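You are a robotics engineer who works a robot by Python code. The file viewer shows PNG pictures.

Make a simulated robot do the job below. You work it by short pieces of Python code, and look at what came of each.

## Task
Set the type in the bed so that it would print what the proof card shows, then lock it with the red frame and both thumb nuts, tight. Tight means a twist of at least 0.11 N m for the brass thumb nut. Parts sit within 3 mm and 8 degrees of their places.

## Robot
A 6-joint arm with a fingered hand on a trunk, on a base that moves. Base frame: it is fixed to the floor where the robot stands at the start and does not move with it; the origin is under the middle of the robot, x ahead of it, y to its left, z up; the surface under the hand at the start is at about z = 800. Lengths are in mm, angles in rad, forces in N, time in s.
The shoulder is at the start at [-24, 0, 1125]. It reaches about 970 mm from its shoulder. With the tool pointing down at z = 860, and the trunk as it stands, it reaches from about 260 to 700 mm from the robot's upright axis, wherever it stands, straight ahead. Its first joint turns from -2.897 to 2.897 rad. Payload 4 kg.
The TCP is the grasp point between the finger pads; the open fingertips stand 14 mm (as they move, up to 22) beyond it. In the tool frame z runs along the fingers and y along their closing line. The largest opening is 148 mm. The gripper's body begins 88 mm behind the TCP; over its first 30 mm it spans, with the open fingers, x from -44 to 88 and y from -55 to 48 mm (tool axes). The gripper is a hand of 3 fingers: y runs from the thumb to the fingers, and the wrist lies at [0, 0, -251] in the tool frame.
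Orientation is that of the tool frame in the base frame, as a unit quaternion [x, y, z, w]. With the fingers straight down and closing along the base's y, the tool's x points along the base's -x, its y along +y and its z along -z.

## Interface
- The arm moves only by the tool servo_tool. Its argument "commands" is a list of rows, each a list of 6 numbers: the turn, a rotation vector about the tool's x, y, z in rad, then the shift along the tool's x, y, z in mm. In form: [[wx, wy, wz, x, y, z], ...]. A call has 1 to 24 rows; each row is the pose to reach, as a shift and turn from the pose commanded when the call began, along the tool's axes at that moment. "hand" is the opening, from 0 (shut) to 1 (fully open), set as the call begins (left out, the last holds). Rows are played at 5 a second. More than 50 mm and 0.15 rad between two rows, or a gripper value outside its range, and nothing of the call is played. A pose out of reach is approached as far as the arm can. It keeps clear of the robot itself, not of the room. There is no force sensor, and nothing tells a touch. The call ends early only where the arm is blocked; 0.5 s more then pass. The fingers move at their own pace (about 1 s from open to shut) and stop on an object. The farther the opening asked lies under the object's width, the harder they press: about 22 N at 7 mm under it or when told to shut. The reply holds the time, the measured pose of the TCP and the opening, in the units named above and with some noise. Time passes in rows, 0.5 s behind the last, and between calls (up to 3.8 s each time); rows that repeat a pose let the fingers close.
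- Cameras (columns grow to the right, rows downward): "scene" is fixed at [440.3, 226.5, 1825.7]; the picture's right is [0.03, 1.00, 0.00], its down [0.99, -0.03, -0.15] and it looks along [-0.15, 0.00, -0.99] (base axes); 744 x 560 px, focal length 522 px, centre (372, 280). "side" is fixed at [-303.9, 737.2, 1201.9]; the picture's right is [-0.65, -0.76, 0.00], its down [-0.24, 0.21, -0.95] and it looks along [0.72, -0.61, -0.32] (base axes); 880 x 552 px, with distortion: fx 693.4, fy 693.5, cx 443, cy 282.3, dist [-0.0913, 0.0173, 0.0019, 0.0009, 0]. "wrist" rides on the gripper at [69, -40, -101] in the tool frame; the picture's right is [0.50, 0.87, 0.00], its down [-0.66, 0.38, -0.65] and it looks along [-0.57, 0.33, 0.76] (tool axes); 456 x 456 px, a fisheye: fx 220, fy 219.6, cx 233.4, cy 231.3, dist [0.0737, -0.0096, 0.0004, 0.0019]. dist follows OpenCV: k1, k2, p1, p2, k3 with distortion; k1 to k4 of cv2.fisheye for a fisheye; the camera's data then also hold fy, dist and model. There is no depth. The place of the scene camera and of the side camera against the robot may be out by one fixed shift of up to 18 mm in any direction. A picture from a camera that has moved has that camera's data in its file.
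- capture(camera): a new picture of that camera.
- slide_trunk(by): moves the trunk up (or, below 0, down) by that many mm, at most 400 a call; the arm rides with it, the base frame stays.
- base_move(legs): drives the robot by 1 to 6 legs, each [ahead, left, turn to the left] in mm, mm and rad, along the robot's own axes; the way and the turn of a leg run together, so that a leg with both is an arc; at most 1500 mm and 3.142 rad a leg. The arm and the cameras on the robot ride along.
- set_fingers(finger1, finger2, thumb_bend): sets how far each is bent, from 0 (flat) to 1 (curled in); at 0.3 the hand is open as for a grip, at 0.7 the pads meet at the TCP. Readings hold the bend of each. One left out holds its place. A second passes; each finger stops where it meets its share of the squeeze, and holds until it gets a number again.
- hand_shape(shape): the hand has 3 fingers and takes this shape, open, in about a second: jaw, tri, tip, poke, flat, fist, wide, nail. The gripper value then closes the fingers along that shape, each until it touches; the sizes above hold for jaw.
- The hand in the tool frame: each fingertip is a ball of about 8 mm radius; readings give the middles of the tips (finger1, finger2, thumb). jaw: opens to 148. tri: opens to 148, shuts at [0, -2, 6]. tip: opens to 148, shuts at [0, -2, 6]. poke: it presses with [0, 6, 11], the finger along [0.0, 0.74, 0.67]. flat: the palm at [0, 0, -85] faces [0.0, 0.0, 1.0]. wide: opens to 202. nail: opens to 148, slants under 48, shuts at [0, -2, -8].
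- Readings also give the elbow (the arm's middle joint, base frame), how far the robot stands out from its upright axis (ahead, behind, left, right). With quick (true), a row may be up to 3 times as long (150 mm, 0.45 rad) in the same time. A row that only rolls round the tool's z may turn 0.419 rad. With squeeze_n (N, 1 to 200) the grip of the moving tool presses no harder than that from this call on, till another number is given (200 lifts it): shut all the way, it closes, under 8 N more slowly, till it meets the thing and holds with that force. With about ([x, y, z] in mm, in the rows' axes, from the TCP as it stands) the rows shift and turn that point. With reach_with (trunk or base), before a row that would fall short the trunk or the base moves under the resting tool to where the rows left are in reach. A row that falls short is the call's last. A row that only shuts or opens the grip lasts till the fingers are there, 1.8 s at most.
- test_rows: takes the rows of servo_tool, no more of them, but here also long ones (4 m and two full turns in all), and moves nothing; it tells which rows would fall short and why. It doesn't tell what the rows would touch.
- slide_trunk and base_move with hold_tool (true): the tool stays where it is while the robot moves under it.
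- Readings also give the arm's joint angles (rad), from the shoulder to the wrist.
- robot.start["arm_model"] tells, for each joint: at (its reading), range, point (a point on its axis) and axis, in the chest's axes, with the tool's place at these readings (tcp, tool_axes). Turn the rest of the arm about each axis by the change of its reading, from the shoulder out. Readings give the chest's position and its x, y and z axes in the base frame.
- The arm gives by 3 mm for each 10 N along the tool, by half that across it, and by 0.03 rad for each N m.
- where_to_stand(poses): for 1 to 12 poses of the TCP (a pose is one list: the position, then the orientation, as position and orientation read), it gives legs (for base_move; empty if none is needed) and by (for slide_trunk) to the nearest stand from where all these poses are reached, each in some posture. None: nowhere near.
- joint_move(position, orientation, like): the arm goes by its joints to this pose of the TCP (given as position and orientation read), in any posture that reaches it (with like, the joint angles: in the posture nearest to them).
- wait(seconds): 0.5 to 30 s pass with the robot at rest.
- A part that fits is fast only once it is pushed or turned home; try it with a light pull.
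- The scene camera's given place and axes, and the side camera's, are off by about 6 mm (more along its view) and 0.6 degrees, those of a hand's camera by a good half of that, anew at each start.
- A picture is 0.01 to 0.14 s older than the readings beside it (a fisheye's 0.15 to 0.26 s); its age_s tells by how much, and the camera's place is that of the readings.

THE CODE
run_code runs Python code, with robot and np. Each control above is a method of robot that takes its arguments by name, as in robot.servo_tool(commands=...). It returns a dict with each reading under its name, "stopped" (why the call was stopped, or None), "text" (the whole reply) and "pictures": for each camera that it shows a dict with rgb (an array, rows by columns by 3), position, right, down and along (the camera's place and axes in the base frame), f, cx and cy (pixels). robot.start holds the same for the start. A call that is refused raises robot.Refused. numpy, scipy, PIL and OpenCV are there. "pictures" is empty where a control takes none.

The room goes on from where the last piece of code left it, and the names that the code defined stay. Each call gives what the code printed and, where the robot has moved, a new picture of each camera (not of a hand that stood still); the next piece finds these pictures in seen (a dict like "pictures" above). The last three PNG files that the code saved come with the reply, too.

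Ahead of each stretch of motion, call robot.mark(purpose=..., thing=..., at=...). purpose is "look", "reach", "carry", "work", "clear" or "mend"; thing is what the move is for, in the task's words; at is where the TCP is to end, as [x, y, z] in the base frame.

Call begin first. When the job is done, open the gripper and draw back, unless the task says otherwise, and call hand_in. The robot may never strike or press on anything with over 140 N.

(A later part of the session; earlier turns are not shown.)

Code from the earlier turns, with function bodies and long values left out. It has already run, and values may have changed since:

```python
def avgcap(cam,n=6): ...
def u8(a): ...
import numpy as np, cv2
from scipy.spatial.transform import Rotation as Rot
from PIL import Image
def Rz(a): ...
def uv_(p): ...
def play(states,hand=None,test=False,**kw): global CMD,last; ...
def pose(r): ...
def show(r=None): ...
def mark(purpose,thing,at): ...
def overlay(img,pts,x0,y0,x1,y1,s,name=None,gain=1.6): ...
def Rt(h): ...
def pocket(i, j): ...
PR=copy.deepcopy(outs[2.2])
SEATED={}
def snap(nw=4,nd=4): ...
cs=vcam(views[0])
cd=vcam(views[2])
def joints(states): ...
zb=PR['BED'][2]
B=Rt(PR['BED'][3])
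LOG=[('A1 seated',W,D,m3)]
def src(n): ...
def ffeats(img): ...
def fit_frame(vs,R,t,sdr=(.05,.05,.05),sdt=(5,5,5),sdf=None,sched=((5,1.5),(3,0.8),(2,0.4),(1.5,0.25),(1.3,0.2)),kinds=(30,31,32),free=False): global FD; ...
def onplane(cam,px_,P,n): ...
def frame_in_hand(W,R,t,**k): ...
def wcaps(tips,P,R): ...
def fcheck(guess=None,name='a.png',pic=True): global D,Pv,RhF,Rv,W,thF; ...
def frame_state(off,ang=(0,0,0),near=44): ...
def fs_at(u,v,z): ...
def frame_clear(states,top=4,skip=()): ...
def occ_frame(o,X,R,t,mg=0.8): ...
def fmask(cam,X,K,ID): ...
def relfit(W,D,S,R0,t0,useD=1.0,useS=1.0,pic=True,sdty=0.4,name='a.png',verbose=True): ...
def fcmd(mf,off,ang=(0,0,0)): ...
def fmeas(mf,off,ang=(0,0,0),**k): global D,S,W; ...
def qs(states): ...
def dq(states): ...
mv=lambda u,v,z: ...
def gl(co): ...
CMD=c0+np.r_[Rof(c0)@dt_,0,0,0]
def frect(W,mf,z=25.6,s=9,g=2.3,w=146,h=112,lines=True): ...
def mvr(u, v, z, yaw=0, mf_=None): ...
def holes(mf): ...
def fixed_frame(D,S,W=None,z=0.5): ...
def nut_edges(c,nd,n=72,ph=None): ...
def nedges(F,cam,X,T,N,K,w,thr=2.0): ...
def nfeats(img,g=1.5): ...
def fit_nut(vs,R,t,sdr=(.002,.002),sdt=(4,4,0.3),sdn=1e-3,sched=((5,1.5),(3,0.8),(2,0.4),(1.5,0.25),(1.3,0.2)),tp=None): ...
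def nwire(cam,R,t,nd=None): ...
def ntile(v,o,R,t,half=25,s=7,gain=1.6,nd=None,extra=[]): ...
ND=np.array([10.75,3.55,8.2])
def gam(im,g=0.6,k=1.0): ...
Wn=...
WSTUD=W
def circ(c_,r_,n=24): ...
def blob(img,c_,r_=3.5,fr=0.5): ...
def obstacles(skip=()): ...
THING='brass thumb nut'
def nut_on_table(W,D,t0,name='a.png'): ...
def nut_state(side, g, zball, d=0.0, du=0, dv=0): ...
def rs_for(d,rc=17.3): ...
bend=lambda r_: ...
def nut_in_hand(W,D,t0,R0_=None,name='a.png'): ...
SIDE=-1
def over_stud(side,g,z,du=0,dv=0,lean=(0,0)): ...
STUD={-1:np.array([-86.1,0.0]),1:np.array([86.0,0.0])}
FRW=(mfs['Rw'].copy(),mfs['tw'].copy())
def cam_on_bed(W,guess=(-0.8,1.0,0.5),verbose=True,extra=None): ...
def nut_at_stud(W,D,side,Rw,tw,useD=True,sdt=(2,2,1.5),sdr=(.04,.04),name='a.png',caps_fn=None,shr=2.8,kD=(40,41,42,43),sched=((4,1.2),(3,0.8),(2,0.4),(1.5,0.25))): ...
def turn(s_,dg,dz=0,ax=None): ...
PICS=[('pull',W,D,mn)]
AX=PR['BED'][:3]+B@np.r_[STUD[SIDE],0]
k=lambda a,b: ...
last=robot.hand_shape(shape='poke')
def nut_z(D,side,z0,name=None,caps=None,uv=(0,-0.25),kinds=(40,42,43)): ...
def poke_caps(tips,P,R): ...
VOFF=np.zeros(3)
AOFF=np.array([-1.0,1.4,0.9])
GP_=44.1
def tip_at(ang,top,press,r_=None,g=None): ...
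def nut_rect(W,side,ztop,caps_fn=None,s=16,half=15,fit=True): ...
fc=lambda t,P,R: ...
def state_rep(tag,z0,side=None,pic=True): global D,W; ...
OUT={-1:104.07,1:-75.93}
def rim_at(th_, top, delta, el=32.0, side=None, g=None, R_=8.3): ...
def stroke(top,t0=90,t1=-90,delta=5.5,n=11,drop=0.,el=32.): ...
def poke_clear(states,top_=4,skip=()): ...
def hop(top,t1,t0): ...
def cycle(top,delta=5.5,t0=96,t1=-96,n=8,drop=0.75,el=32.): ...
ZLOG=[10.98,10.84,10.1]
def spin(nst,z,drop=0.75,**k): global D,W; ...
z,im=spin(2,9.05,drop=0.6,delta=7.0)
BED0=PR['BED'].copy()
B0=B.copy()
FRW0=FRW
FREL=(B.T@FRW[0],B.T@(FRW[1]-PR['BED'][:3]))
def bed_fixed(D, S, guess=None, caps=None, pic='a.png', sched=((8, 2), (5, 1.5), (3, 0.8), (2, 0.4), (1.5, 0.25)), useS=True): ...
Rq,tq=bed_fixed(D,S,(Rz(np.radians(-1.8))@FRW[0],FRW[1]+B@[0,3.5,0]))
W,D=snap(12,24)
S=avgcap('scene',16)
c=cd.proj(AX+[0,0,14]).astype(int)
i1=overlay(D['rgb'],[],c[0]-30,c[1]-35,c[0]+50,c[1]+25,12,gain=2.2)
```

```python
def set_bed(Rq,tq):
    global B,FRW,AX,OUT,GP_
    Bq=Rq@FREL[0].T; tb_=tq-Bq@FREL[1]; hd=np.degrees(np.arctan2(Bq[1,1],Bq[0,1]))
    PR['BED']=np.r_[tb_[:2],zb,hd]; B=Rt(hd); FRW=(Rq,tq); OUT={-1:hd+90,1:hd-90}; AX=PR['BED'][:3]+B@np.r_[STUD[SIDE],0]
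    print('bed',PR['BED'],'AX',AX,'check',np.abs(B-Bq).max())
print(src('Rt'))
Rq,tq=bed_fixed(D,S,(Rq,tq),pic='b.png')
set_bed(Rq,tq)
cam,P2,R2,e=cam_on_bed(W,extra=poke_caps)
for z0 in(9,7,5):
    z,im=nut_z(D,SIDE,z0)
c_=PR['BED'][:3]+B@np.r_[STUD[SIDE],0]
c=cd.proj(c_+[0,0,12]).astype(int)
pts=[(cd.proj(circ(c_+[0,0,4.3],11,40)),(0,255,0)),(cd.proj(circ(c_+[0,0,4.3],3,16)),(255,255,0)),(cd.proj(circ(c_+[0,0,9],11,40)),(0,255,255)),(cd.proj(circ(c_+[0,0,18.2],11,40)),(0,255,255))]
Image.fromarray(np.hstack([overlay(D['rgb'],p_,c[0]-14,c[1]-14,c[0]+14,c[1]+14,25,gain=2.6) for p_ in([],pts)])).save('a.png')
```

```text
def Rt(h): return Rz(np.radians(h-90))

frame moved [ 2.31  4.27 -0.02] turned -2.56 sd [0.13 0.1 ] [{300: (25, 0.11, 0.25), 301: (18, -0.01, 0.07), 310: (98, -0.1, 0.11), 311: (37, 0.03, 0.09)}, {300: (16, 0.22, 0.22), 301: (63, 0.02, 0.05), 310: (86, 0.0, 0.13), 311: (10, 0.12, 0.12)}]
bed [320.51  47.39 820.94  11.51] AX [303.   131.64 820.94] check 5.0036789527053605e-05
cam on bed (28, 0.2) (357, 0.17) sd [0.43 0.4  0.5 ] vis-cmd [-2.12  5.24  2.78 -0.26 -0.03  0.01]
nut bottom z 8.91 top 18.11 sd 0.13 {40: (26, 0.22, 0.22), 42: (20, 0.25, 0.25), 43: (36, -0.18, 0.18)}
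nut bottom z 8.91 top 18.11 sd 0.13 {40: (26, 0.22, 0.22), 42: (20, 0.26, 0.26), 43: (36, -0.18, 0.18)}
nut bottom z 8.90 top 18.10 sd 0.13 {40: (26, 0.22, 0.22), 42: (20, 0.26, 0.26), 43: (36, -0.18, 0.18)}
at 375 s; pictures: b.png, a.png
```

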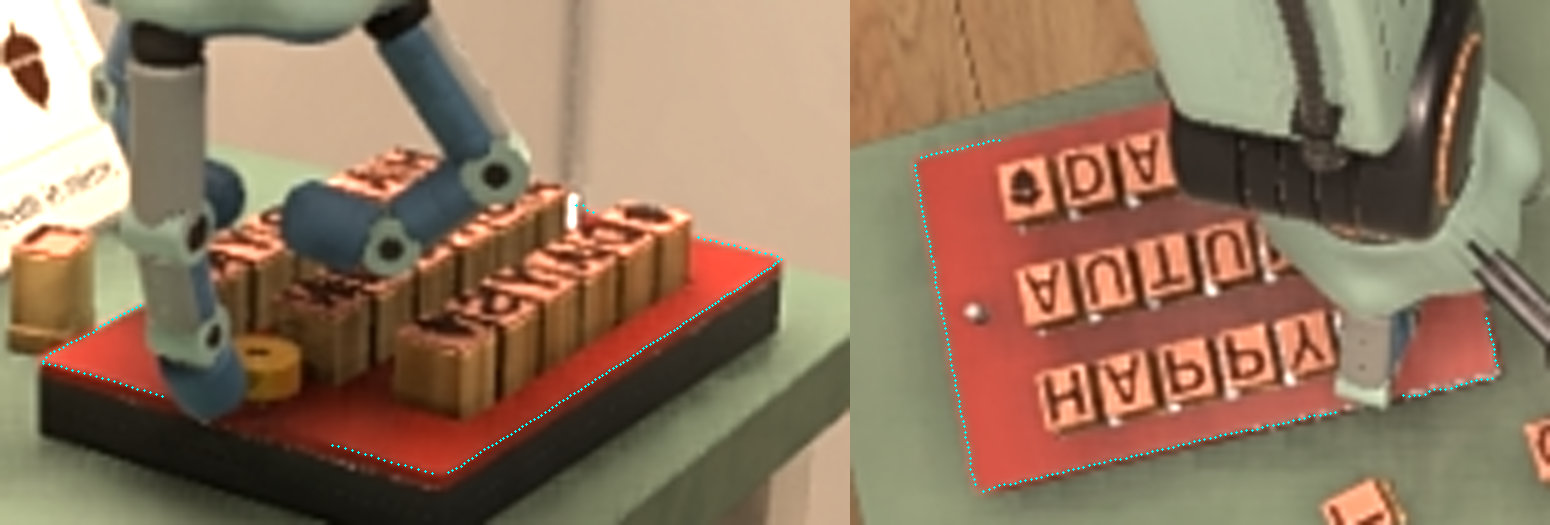

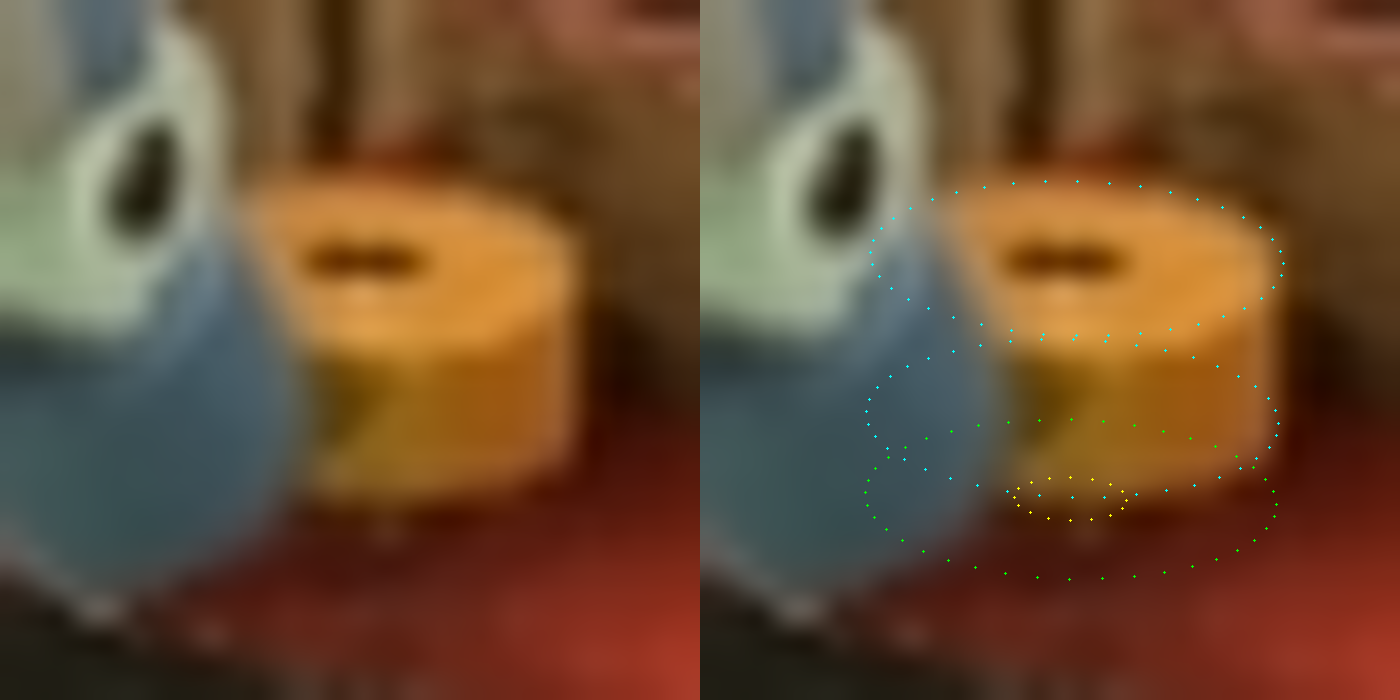

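```python
AX0=np.array([294.53,131.97,820.94])
for s_,r_ in LOG[-14:]:
    p_=np.array(r_['position']); d_=s_[:3]+AOFF-AX0
    print(r_['clock'],'cmd r %.1f az %.0f z %.1f'%(np.hypot(*d_[:2]),np.degrees(np.arctan2(d_[1],d_[0]))-104.07,d_[2]),'meas-cmd',(p_-s_[:3])@B0,'tip',r_['fingertips'][2],r_['bend'])
print([(p[0],p[3]['clock'],round(float(p[4]),2))+((p[5],) if len(p)>5 else ()) for p in PICS if len(p)>4])
print(ZLOG, VOFF)
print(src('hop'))
```

```text
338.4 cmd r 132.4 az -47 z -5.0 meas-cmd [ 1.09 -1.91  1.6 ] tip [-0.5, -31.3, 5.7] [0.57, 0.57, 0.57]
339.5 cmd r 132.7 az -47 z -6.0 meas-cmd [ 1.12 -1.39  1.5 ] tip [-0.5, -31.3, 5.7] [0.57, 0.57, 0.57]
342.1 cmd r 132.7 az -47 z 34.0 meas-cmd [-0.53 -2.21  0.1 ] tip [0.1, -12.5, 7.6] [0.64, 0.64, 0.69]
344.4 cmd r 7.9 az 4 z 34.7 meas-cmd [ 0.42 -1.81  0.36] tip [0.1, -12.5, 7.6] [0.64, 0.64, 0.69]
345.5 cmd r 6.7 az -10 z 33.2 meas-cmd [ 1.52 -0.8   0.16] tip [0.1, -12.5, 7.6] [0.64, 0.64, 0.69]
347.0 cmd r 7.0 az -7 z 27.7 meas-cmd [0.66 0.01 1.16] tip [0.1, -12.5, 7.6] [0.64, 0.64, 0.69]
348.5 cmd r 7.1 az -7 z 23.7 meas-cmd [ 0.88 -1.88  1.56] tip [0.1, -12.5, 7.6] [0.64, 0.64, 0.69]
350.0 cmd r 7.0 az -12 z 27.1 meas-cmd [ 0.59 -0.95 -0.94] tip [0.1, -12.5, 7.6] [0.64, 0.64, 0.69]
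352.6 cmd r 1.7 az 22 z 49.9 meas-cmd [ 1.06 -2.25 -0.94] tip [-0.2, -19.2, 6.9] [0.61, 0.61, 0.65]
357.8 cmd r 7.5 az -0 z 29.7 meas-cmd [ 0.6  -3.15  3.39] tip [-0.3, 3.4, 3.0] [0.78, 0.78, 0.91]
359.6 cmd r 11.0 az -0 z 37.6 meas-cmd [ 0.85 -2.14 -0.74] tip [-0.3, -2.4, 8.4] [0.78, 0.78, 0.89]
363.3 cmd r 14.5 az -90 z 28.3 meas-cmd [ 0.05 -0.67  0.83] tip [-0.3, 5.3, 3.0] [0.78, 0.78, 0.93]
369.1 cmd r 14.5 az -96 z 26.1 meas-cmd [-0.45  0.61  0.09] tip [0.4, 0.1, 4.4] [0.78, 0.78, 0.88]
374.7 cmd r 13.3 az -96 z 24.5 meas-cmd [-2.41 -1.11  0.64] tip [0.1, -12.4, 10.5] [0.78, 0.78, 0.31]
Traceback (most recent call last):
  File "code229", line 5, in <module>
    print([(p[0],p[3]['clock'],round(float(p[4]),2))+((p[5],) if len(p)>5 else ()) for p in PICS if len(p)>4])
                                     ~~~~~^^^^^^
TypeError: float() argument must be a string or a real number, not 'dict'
at 375 s; pictures: none, as the robot has not moved
```

```python
for i,p in enumerate(PICS):
    if i>len(PICS)-22: print(i,[ (type(x).__name__ if not isinstance(x,(str,float,np.floating)) else x) for x in p])
print(ZLOG,VOFF); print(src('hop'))
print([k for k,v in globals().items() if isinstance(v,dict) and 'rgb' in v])
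D=avgcap('side',80)
c=cd.proj(AX+[0,0,8]).astype(int); sub=D['rgb'][c[1]-8:c[1]+9,c[0]-9:c[0]+10]
np.set_printoptions(linewidth=200)
print(c,cd.proj(AX+[0,0,4.3]),cd.proj(AX+[0,0,8.9])); 
for ch in range(3): print(np.round(sub[...,ch]).astype(int))
v_=cd.t-AX; print('elev',np.degrees(np.arctan2(v_[2],np.hypot(*v_[:2]))),np.linalg.norm(v_))
```

```text
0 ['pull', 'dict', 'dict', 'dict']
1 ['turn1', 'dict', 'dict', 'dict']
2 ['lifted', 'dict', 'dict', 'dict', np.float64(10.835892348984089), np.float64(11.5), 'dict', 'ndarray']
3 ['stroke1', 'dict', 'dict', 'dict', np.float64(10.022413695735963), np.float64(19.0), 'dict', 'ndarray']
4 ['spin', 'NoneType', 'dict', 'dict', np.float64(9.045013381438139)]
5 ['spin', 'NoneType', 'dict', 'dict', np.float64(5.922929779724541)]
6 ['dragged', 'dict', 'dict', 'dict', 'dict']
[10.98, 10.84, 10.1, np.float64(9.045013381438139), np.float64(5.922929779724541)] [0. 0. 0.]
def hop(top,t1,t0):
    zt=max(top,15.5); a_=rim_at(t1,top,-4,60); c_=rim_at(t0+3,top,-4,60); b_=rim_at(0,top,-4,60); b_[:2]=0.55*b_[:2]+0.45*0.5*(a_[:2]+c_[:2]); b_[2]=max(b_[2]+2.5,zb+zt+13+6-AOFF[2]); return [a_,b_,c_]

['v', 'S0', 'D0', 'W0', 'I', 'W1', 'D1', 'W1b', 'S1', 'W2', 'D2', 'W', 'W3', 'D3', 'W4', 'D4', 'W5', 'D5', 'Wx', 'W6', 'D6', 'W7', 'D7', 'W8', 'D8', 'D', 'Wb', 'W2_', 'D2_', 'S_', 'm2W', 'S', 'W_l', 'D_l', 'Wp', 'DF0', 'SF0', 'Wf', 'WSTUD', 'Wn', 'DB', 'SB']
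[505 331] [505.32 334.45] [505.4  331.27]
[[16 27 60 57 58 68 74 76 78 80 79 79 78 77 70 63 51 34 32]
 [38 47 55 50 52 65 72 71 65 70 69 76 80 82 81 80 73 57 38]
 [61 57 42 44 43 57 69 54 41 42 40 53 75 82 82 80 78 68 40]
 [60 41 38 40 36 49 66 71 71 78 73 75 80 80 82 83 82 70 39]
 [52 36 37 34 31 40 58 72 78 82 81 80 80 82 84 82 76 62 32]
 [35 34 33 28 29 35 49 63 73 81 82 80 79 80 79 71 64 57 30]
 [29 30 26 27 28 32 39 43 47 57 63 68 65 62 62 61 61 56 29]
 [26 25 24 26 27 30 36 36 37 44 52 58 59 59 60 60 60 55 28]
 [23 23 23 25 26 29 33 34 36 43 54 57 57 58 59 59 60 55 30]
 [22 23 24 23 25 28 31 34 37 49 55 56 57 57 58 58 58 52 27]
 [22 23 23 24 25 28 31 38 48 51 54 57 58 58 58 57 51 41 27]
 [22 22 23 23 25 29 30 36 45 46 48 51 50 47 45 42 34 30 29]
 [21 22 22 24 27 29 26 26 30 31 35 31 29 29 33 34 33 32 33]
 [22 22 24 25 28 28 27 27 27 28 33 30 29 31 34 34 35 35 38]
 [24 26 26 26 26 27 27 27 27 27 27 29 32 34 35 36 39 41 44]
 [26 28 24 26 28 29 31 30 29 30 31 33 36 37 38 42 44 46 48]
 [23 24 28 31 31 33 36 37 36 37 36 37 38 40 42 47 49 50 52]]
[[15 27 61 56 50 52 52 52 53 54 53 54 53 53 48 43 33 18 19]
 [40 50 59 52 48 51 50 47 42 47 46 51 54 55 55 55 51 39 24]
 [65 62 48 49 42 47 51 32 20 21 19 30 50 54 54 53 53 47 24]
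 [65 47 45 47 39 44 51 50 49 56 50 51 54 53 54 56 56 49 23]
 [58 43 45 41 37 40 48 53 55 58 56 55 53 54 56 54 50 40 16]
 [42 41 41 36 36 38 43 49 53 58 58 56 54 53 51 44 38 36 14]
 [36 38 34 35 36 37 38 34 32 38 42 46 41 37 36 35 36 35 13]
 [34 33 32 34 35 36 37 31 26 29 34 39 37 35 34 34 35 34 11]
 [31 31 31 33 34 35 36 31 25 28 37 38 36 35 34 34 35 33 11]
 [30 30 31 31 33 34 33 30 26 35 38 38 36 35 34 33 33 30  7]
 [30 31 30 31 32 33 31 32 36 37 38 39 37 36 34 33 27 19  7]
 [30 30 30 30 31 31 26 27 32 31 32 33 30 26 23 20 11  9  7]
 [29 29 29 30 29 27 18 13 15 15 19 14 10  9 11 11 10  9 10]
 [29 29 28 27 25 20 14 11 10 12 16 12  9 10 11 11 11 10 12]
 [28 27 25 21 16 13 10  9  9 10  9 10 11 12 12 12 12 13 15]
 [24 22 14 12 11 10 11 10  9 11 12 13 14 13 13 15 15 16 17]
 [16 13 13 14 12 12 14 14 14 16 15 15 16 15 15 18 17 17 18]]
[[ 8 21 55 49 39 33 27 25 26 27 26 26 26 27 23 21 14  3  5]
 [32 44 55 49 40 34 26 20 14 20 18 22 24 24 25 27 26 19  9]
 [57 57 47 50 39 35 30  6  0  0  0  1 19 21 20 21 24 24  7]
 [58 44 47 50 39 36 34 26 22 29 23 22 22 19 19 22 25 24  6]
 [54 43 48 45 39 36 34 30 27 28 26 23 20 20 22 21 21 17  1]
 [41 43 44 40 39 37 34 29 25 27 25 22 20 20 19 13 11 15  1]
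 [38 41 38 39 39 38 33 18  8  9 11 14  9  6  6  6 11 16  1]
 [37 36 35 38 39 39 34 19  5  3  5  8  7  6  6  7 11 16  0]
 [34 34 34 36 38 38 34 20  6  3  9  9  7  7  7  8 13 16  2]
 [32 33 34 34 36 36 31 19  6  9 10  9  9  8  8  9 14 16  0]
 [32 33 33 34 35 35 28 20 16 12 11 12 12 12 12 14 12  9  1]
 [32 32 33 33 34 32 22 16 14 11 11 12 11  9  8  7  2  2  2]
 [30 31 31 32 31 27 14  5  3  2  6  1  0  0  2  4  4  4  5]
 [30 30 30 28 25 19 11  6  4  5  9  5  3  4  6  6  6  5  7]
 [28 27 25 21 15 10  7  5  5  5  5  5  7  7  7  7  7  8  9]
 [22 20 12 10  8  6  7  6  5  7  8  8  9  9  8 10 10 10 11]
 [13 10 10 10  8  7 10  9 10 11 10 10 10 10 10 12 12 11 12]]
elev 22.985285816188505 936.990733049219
at 375 s; pictures: none, as the robot has not moved
```

```python
keep=(PR['BED'].copy(),B.copy(),FRW,AX.copy(),dict(OUT),last,Rq,tq)
res=[]
for i in (2,3,4,5):
    p=PICS[i]; last=p[3]
    PR['BED']=np.array(BED0,float).copy(); B=B0.copy(); FRW=FRW0
    Ra,ta=bed_fixed(p[2],None,FRW0 if i<5 else (keep[6],keep[7]),pic=None,useS=False,sched=((4,1.5),(3,1.0),(3,0.8),(2,0.4),(1.5,0.25)))
    set_bed(Ra,ta); print('   stud moved',(AX-AX0)@B0)
    z,im=nut_z(p[2],-1,9.5); res.append(im)
PR['BED'],B,FRW,AX,OUT,last,Rq,tq=keep
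Image.fromarray(np.hstack([cv2.resize(x,(400,400)) for x in res])).save('a.png')
# nut1 on the table, stored wrist pictures
Image.fromarray(u8(np.clip(np.hstack([cv2.resize(x['rgb'],None,fx=1.6,fy=1.6,interpolation=cv2.INTER_CUBIC) for x in(Wn,WSTUD)])*1.6,0,255))).save('b.png')
```

```text
frame moved [-0.04 -0.09  0.  ] turned 0.17 sd [0.28 0.12] [{300: (27, -0.25, 0.25), 301: (18, 0.04, 0.08), 310: (98, -0.0, 0.06), 311: (41, -0.03, 0.11)}]
bed [315.69  48.6  820.94  14.24] AX [294.19 131.92 820.94] check 1.2959924308432635e-05
   stud moved [-0.04 -0.35 -0.  ]
nut bottom z 10.87 top 20.07 sd 0.18 {40: (12, 0.36, 0.36), 42: (36, 0.11, 0.24), 43: (1, -1.35, 1.35)}
frame moved [-0.03 -0.09  0.  ] turned 0.13 sd [0.3  0.12] [{300: (27, -0.23, 0.23), 301: (18, 0.03, 0.07), 310: (98, -0.01, 0.06), 311: (36, -0.03, 0.1)}]
bed [315.69  48.59 820.94  14.2 ] AX [294.24 131.93 820.94] check 1.2490911141997977e-05
   stud moved [-0.03 -0.29 -0.  ]
nut bottom z 10.02 top 19.22 sd 0.13 {40: (20, -0.0, 0.18), 42: (36, 0.46, 0.46), 43: (34, -0.09, 0.3)}
frame moved [-0.   -0.21  0.  ] turned 0.2 sd [0.3  0.12] [{300: (27, -0.21, 0.22), 301: (18, 0.01, 0.07), 310: (98, -0.01, 0.06), 311: (36, -0.03, 0.1)}]
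bed [315.58  48.54 820.94  14.27] AX [294.03 131.85 820.94] check 1.2092016831542977e-05
   stud moved [-0.   -0.51 -0.  ]
nut bottom z 9.03 top 18.23 sd 0.14 {40: (22, 0.08, 0.2), 42: (36, 0.44, 0.44), 43: (32, 0.02, 0.41)}
frame moved [ 2.36  4.1  -0.02] turned -2.47 sd [0.29 0.13] [{300: (25, -0.05, 0.19), 301: (18, 0.03, 0.12), 310: (98, -0.02, 0.06), 311: (38, -0.01, 0.12)}]
bed [320.36  47.3  820.94  11.6 ] AX [302.71 131.52 820.94] check 5.451067863695407e-05
   stud moved [ 2.42  7.82 -0.  ]
nut bottom z 8.98 top 18.18 sd 0.13 {40: (27, 0.27, 0.27), 42: (21, 0.3, 0.3), 43: (36, -0.18, 0.22)}
at 375 s; pictures: a.png, b.png
```

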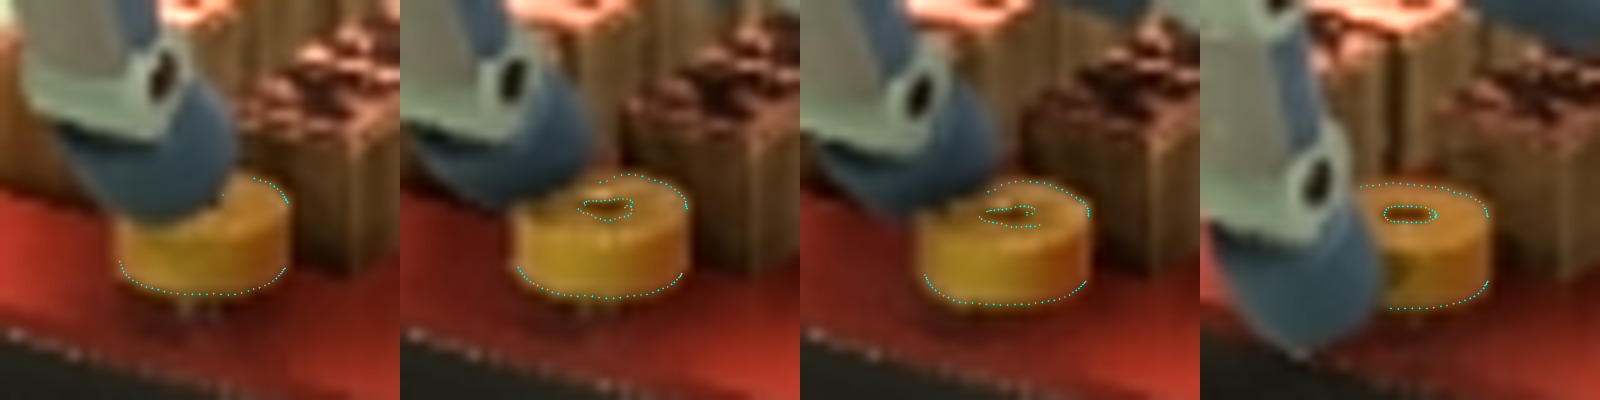

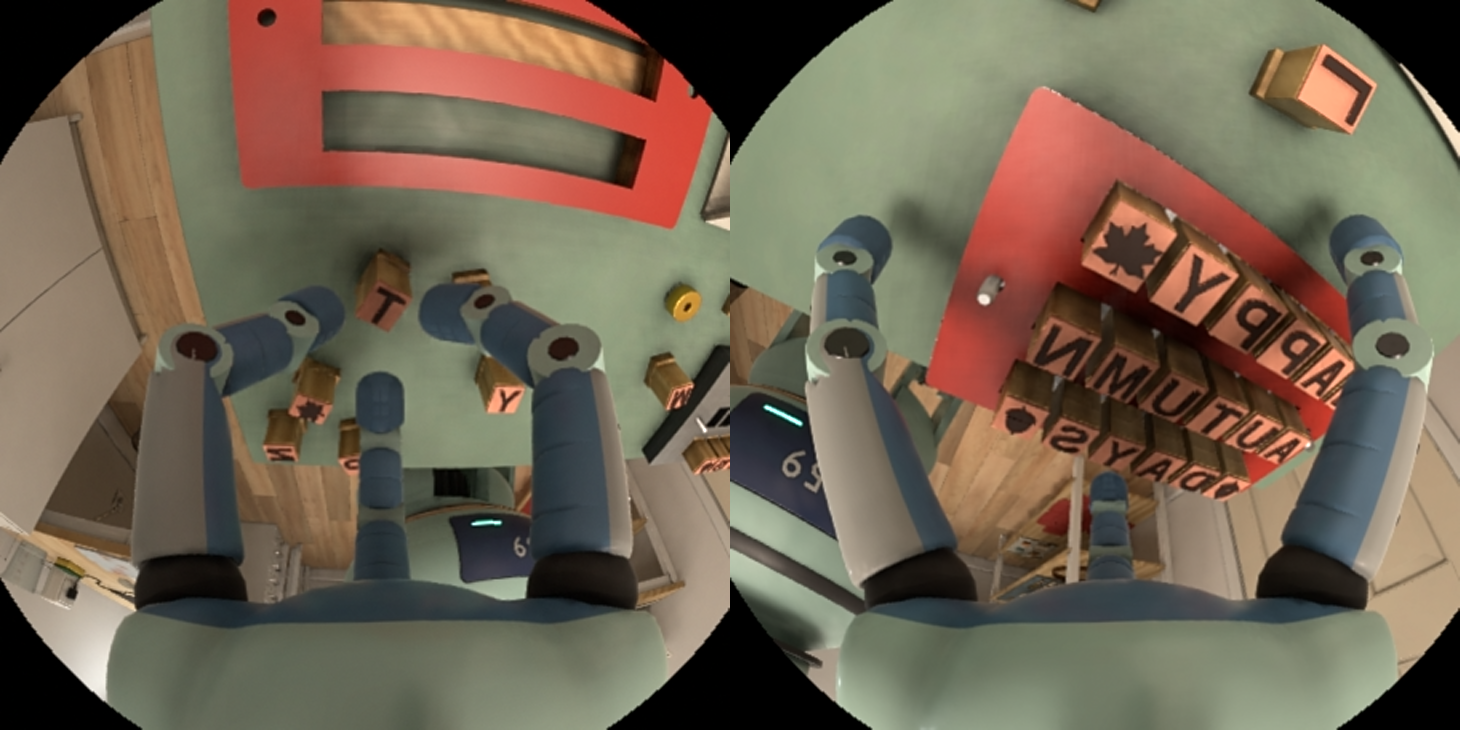

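```python
c=cd.proj(AX0+[0,0,6]).astype(int); print(c,[ (z_,cd.proj(AX0+[0,0,z_]).round(2)) for z_ in(4.3,6.5,9,10.9)])
tl=[]
for i in (0,1,2,3,4):
    im=PICS[i][2]['rgb'][c[1]-6:c[1]+8,c[0]-11:c[0]+12]
    Y=im@[.299,.587,.114]
    a=cv2.resize(np.clip(im*4.0,0,255).astype(np.float32),None,fx=14,fy=14,interpolation=cv2.INTER_NEAREST)
    b=cv2.resize(np.clip((Y-10)*8,0,255).astype(np.float32),None,fx=14,fy=14,interpolation=cv2.INTER_NEAREST)
    g=cv2.resize(np.clip((im[...,1]-8)*9,0,255).astype(np.float32),None,fx=14,fy=14,interpolation=cv2.INTER_NEAREST)
    tl.append(np.vstack([a,np.dstack([b]*3),np.dstack([g]*3)]))
    if i in(2,4): 
        for ch in range(3): print(np.round(im[3:12,4:19,ch]).astype(int))
Image.fromarray(u8(np.hstack(tl))).save('a.png')
```

```text
[509 335] [(4.3, array([509.65, 336.37])), (6.5, array([509.69, 334.85])), (9, array([509.74, 333.11])), (10.9, array([509.77, 331.79]))]
[[71 72 71 71 69 64 64 64 62 61 61 60 58 56 55]
 [67 71 74 74 73 68 65 63 62 60 59 59 57 56 56]
 [41 49 64 68 68 68 65 62 60 59 58 57 55 50 48]
 [37 34 35 40 44 49 51 49 46 45 44 44 41 31 30]
 [37 34 32 29 27 34 46 36 28 32 24 26 27 28 30]
 [36 34 32 31 30 32 39 33 29 34 27 27 29 30 31]
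 [38 36 32 30 31 31 33 33 32 34 34 32 33 33 34]
 [41 38 34 33 32 32 35 40 40 38 37 36 36 37 39]
 [45 43 41 40 38 36 39 43 44 43 42 40 39 41 42]]
[[45 50 51 52 52 48 48 48 45 42 41 38 34 31 29]
 [42 49 54 56 55 52 49 46 45 42 39 37 34 31 30]
 [15 27 44 49 51 52 50 46 44 41 39 36 33 27 24]
 [12 12 15 21 27 34 37 35 30 29 26 25 20 10  7]
 [12 12 12 11 10 18 31 23 14 18  8  8  7  7  7]
 [12 12 12 12 12 16 23 17 14 18  9  8  8  8  8]
 [14 13 12 11 12 12 14 14 12 13 12 10 10 10  9]
 [15 14 12 12 12 11 13 16 16 13 12 10 10 11 12]
 [17 17 16 16 14 12 14 17 17 15 15 13 12 13 13]]
[[21 18 15 15 14 11 12 12 11  9  9  8  6  6  7]
 [23 23 22 20 18 16 14 12 11 10  9  9  9  8 11]
 [ 3  9 20 21 20 20 19 16 15 14 13 13 12  9  9]
 [ 4  2  2  4  7 12 15 13 10  9  8  8  6  0  0]
 [ 7  6  5  2  0  7 20 11  3  7  0  0  0  1  3]
 [ 7  7  8  7  6  9 17 12  9 13  4  3  4  5  4]
 [ 9  9  7  7  8  8 10 10  8  9  8  6  6  6  5]
 [ 9  8  7  7  7  6  9 12 11  9  8  6  6  7  7]
 [11 11 10 11  9  7  9 12 12 10 10  9  8  8  8]]
[[60 65 70 72 72 73 72 71 69 67 65 63 61 59 58]
 [60 66 69 71 72 71 70 69 67 66 64 62 61 59 58]
 [52 65 70 72 72 71 70 69 67 65 63 61 59 58 57]
 [39 50 60 70 72 70 70 69 67 65 64 61 58 55 52]
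 [34 33 37 48 53 46 50 51 49 48 48 47 43 44 41]
 [34 32 31 31 32 27 30 32 31 32 33 36 35 38 40]
 [34 32 31 31 31 29 32 33 35 36 37 39 40 43 44]
 [40 34 32 32 33 34 35 36 37 39 40 44 44 45 46]
 [45 44 42 41 39 39 41 44 45 44 44 46 46 49 52]]
[[40 46 52 54 55 56 55 53 50 46 42 38 34 29 27]
 [40 47 52 54 55 55 54 52 49 46 42 37 33 29 27]
 [32 47 52 56 56 55 54 52 49 45 41 37 33 29 27]
 [19 31 43 54 57 54 55 53 50 46 42 38 33 28 23]
 [14 14 20 32 37 30 34 35 33 30 27 24 18 17 13]
 [13 13 13 14 15 10 12 14 13 12 10 11  9 11 11]
 [12 12 12 13 12 10 11 12 12 12 11 12 12 13 13]
 [14 11 10 11 12 12 11 12 11 11 12 14 13 13 13]
 [18 18 16 16 14 13 14 16 16 15 14 15 13 15 16]]
[[18 15 15 14 14 15 14 13 12 10  8  7  6  4  4]
 [19 18 16 15 14 14 14 13 12 10  9  7  6  5  6]
 [15 22 20 19 17 16 15 15 13 11 10  9  7  7  8]
 [ 7 14 19 25 25 21 21 19 18 16 15 13 11  9  8]
 [ 7  5  6 13 16  7 10 11  9  8  7  6  3  4  3]
 [ 8  8  6  5  4  0  0  0  0  0  0  1  0  3  5]
 [ 8  8  8  8  7  4  5  5  5  6  5  5  6  8  7]
 [ 9  7  6  7  8  7  7  7  6  6  7  9  8  8  7]
 [12 12 11 11  9  8  9 11 11  9  9  9  8  9 10]]
at 375 s; pictures: a.png
```

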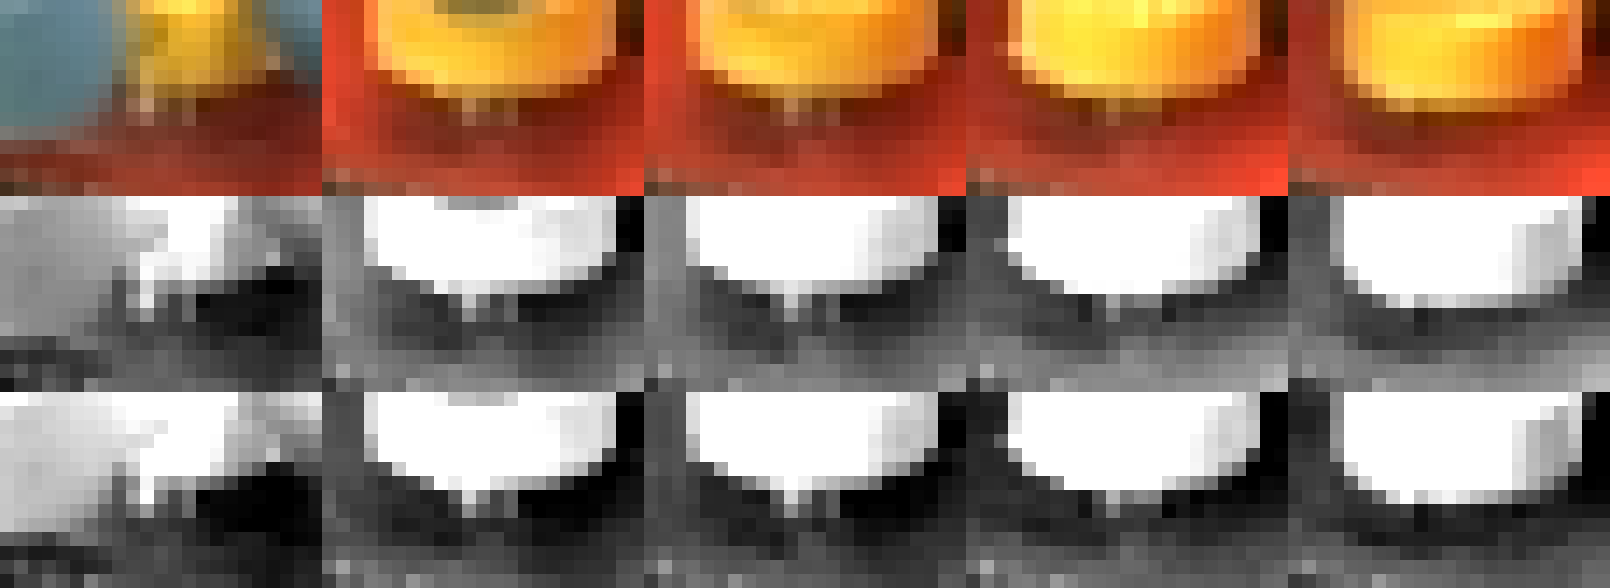

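```python
W=avgcap('wrist',40); W['rd']=last
tl=[]
for Wk in (PICS[1][1],PICS[2][1],PICS[3][1],W):
    im=Wk['rgb']; m=((im[...,1]-im[...,2])>25)&(im[...,0]>im[...,1])&(im[...,1]>0.62*im[...,0]); m[:180]=0; m[260:]=0; m[:,:190]=0; m[:,285:]=0
    ys,xs=np.nonzero(m); cx,cy=int(np.median(xs)),int(np.median(ys))
    tl.append(overlay(im,[],cx-33,cy-33,cx+33,cy+33,8,gain=2.4))
Image.fromarray(np.vstack([np.hstack(tl[:2]),np.hstack(tl[2:])])).save('a.png')
tl=[]
for Dk,ax in ((PICS[1][2],AX0),(PICS[3][2],AX0),(PICS[4][2],AX0),(D,AX)):
    c=cd.proj(ax+[0,0,14]).astype(int); tl.append(overlay(Dk['rgb'],[],c[0]-15,c[1]-15,c[0]+15,c[1]+15,16,gain=2.6))
Image.fromarray(np.vstack([np.hstack(tl[:2]),np.hstack(tl[2:])])).save('b.png')
```

```text
at 375 s; pictures: a.png, b.png
```

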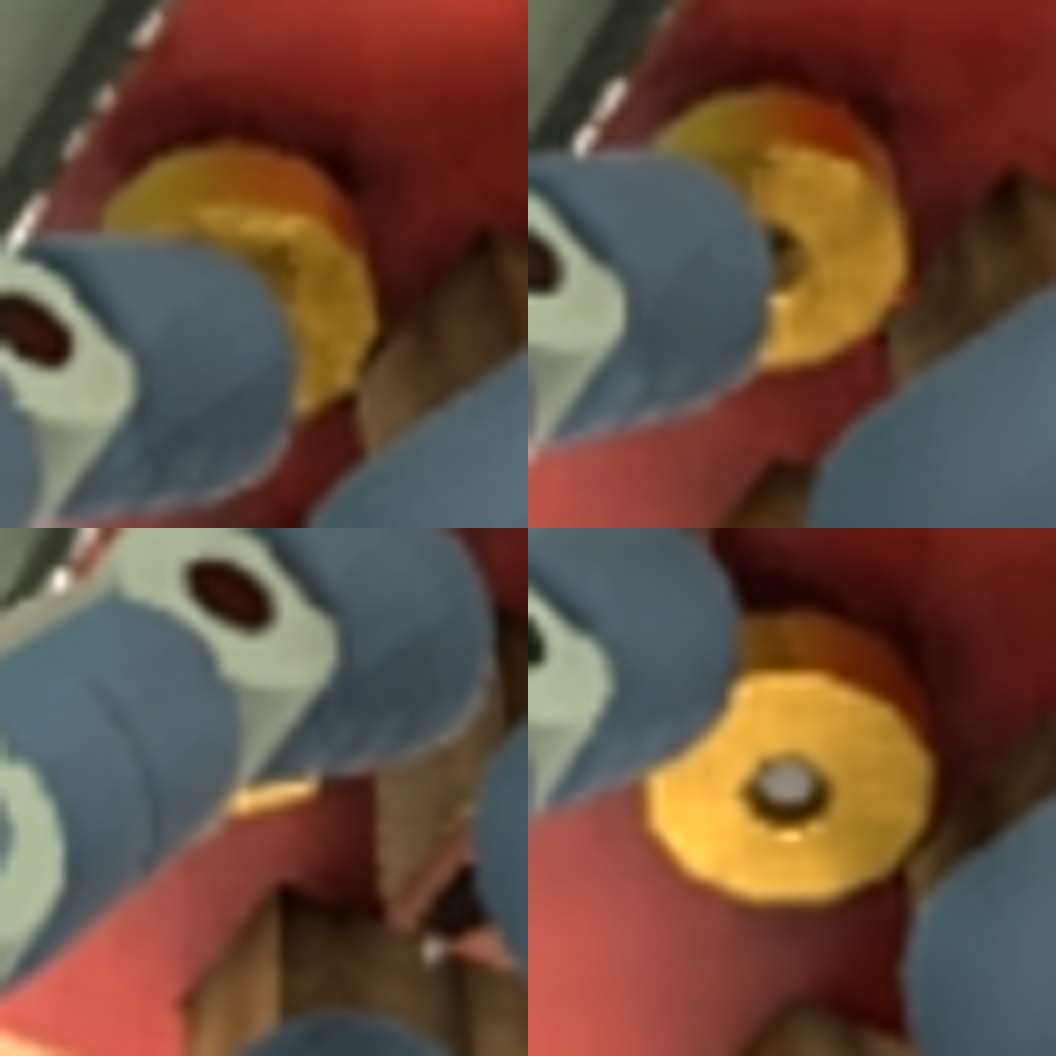

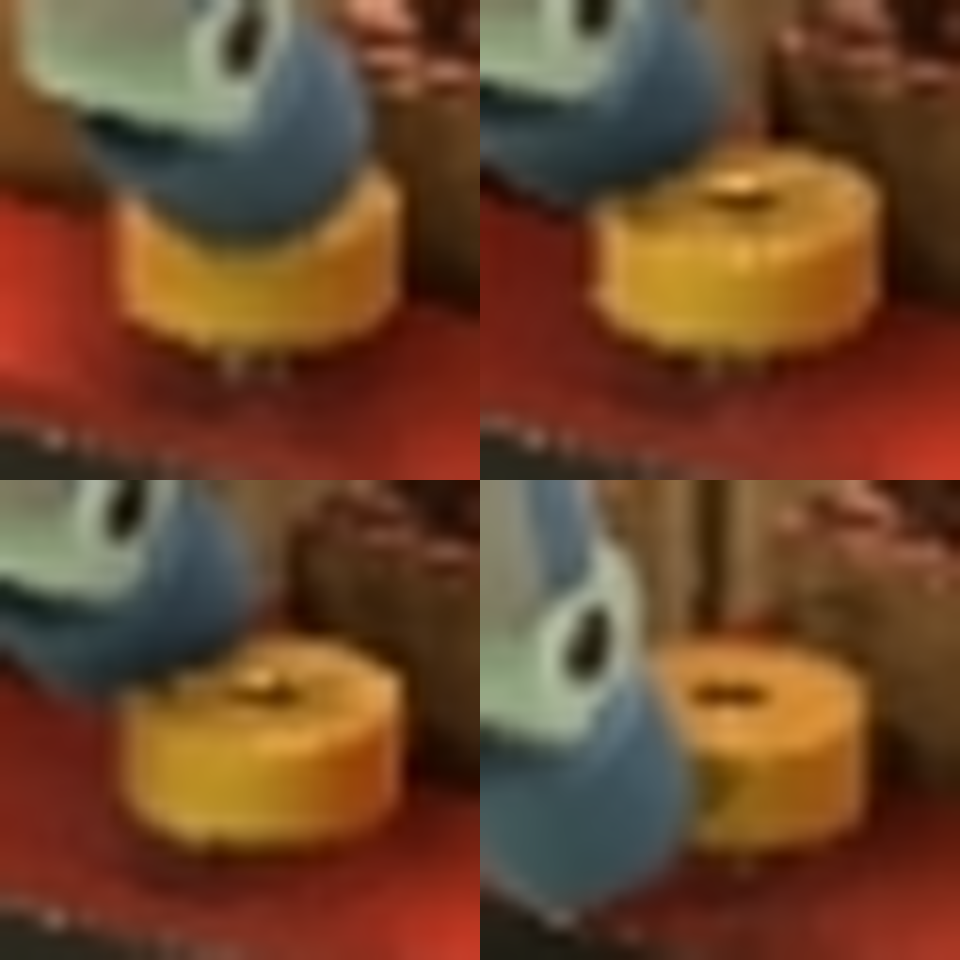

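```python
GP_=41.5; top=8.9+ND[2]
a_=rim_at(-13,top,5.0)
rows=[CMD+(a_-CMD)*f for f in(0.4,0.8,1.0)]+[rim_at(t_,top-0.1,5.0) for t_ in(-32,-54,-76,-96)]+[rim_at(-96,top,-4,50)]
print(np.round(rows,1)); print(poke_clear(rows,3,skip=['stud1','stud-1']),joints(rows))
mark('mend',THING,rows[-1]); play(rows); show()
W,D=snap(16,24); z,im=nut_z(D,SIDE,8.6); PICS.append(('free1',W,D,last,z))
Rq,tq=bed_fixed(D,None,FRW,pic=None,useS=False,sched=((4,1.5),(3,1.0),(3,0.8),(2,0.4),(1.5,0.25)))
c=cd.proj(AX+[0,0,14]).astype(int)
Image.fromarray(np.hstack([overlay(D['rgb'],[],c[0]-15,c[1]-15,c[0]+15,c[1]+15,20,gain=2.6),overlay(W['rgb'],[],190,170,290,270,6,gain=2.4)])).save('a.png')
```

```text
[[306.9 137.1 845.1  43.1   0.    0. ]
 [305.2 141.7 845.7  42.    0.    0. ]
 [304.4 144.  845.9  41.5   0.    0. ]
 [308.9 143.4 846.   41.5   0.    0. ]
 [313.8 141.  846.3  41.5   0.    0. ]
 [317.4 136.7 846.5  41.5   0.    0. ]
 [318.9 131.7 846.6  41.5   0.    0. ]
 [322.7 132.  853.6  41.5   0.    0. ]]
[('bed', (4.7, 0, 0)), ('(1, 5)', (9.4, 6, 0)), ('(0, 5)', (11.7, 7, 0))] j4 2.31..2.37 j5 0.06..0.07 j6 0.23..0.29 j7 1.16..1.22 err 0.0
t 376.7 cmd [322.72 132.05 853.56  41.5    0.     0.  ] meas-cmd [-0.32 -0.55  0.54 -0.36  0.27 -0.43] gap 0.0 tips [[15.6, 10.0, -33.3], [-15.7, 9.0, -32.8], [0.1, 1.3, 5.2]] q [0.129, 0.414, 0.0, 2.311, 0.082, 0.279, 1.166] chest [-65.5, 176.7, 1129.7]
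nut bottom z 10.37 top 19.57 sd 0.18 {40: (27, -0.1, 0.65), 42: (22, 0.01, 0.51), 43: (12, 0.42, 0.42)}
frame moved [ 8.19  3.26 -0.02] turned -2.32 sd [0.29 0.13] [{300: (24, -0.22, 0.22), 301: (19, -0.0, 0.06), 310: (97, -0.01, 0.05), 311: (36, -0.0, 0.05)}]
at 377 s; pictures: scene, wrist, side, a.png
```

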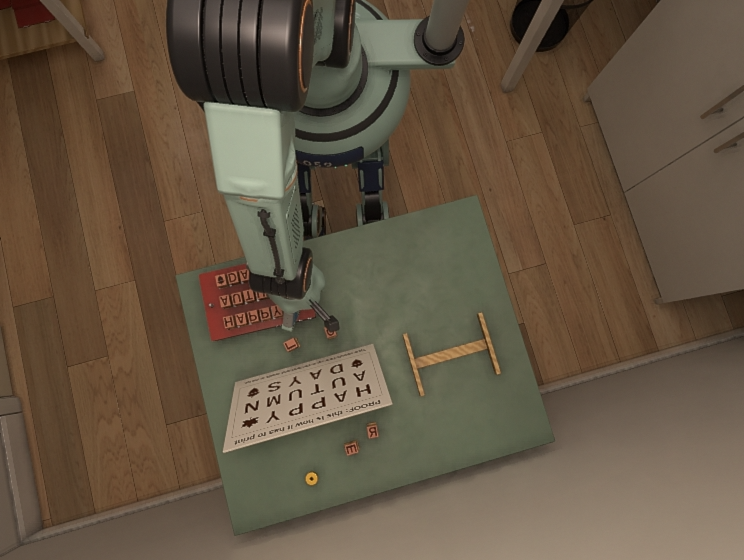

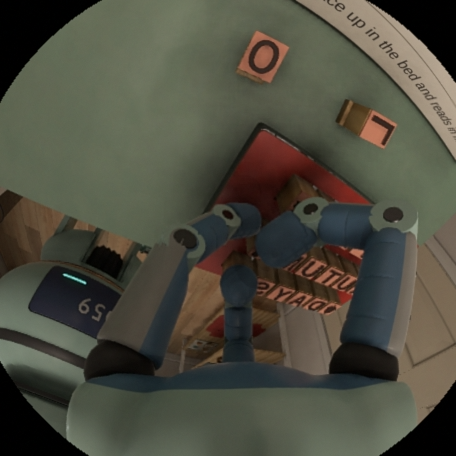

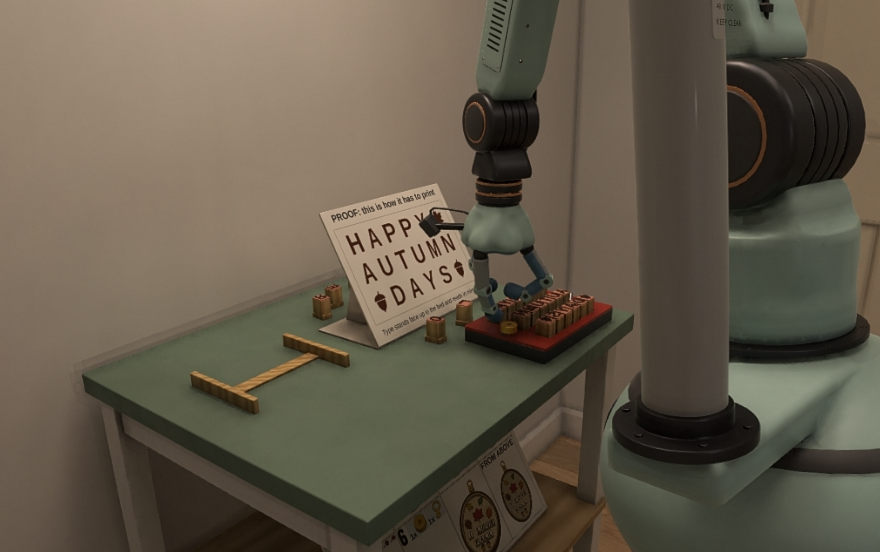

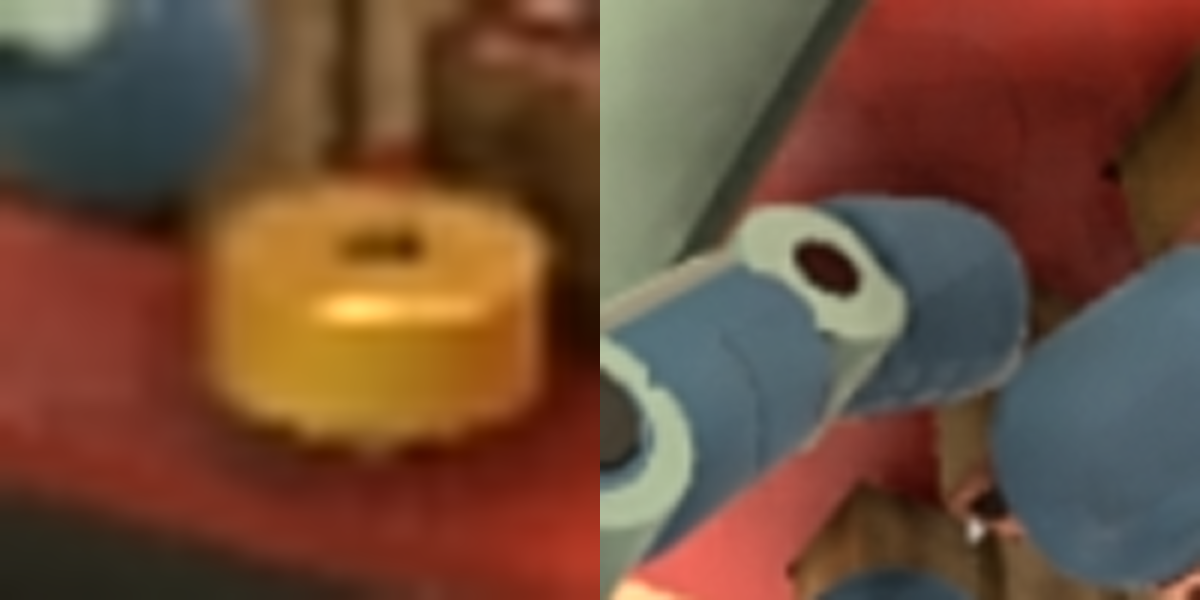

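```python
S=avgcap('scene',16); D=avgcap('side',60)
Rq,tq=bed_fixed(D,S,(Rq,tq),pic='b.png'); set_bed(Rq,tq)
z,im=nut_z(D,SIDE,8.6); cam,P2,R2,e=cam_on_bed(W,extra=poke_caps)
c=cd.proj(AX+[0,0,12]).astype(int)
pts=[(cd.proj(circ(AX+[0,0,4.3],11,40)),(0,255,0)),(cd.proj(circ(AX+[0,0,4.3],3,16)),(255,255,0)),(cd.proj(circ(AX+[0,0,z],11,40)),(0,255,255)),(cd.proj(circ(AX+[0,0,z+9.2],11,40)),(0,255,255))]
Image.fromarray(np.hstack([overlay(D['rgb'],p_,c[0]-14,c[1]-14,c[0]+14,c[1]+14,25,gain=2.6) for p_ in([],pts)])).save('a.png')
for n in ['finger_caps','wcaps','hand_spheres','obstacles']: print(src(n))
print(uv_(PR['BED'][:3]))
```

```text
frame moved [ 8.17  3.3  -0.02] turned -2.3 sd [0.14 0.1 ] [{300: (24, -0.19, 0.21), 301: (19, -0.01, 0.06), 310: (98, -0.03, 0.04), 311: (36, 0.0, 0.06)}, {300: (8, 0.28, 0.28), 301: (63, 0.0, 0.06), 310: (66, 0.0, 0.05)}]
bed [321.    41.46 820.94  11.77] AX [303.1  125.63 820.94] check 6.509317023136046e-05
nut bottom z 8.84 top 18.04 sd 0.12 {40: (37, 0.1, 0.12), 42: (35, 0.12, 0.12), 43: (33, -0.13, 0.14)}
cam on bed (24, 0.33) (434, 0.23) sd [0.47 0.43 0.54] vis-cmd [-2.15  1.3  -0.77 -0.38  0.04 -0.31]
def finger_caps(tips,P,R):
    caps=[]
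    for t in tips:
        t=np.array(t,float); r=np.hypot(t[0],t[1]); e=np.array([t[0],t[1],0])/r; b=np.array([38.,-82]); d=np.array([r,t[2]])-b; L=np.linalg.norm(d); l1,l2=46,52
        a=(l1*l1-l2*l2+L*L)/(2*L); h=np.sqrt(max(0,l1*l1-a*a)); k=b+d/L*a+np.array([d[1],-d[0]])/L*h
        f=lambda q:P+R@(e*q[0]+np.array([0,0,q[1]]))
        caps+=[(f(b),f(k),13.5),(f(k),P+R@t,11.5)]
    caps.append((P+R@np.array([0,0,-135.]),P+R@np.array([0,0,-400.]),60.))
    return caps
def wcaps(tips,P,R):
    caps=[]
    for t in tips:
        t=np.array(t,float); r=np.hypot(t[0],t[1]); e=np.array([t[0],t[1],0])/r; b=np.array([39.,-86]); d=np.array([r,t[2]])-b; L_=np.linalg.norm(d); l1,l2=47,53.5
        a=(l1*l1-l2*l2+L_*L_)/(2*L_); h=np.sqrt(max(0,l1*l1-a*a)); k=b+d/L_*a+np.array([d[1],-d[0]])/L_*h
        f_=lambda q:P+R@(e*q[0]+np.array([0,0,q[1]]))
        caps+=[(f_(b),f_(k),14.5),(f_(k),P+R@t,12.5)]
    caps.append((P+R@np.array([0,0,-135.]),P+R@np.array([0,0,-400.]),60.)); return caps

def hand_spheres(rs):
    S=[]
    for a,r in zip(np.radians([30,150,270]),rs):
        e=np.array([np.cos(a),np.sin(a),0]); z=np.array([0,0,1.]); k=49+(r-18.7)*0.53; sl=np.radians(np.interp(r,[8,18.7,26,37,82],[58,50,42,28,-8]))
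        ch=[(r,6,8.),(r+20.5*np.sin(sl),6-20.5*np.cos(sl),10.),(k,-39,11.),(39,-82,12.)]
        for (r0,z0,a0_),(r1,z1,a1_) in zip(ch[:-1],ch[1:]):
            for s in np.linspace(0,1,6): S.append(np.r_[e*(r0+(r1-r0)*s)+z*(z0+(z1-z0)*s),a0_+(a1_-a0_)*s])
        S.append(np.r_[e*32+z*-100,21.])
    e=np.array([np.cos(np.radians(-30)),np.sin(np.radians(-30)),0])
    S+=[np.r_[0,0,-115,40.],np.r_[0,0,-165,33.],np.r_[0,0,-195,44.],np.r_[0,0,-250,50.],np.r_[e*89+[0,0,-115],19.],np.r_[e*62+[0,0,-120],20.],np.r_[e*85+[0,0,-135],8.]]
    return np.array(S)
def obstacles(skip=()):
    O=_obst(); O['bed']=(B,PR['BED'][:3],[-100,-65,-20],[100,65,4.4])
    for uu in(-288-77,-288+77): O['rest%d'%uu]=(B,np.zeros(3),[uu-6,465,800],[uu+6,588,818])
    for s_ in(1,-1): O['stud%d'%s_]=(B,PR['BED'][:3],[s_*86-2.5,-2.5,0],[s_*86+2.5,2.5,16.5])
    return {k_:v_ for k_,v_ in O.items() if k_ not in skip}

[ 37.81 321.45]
at 377 s; pictures: b.png, a.png
```

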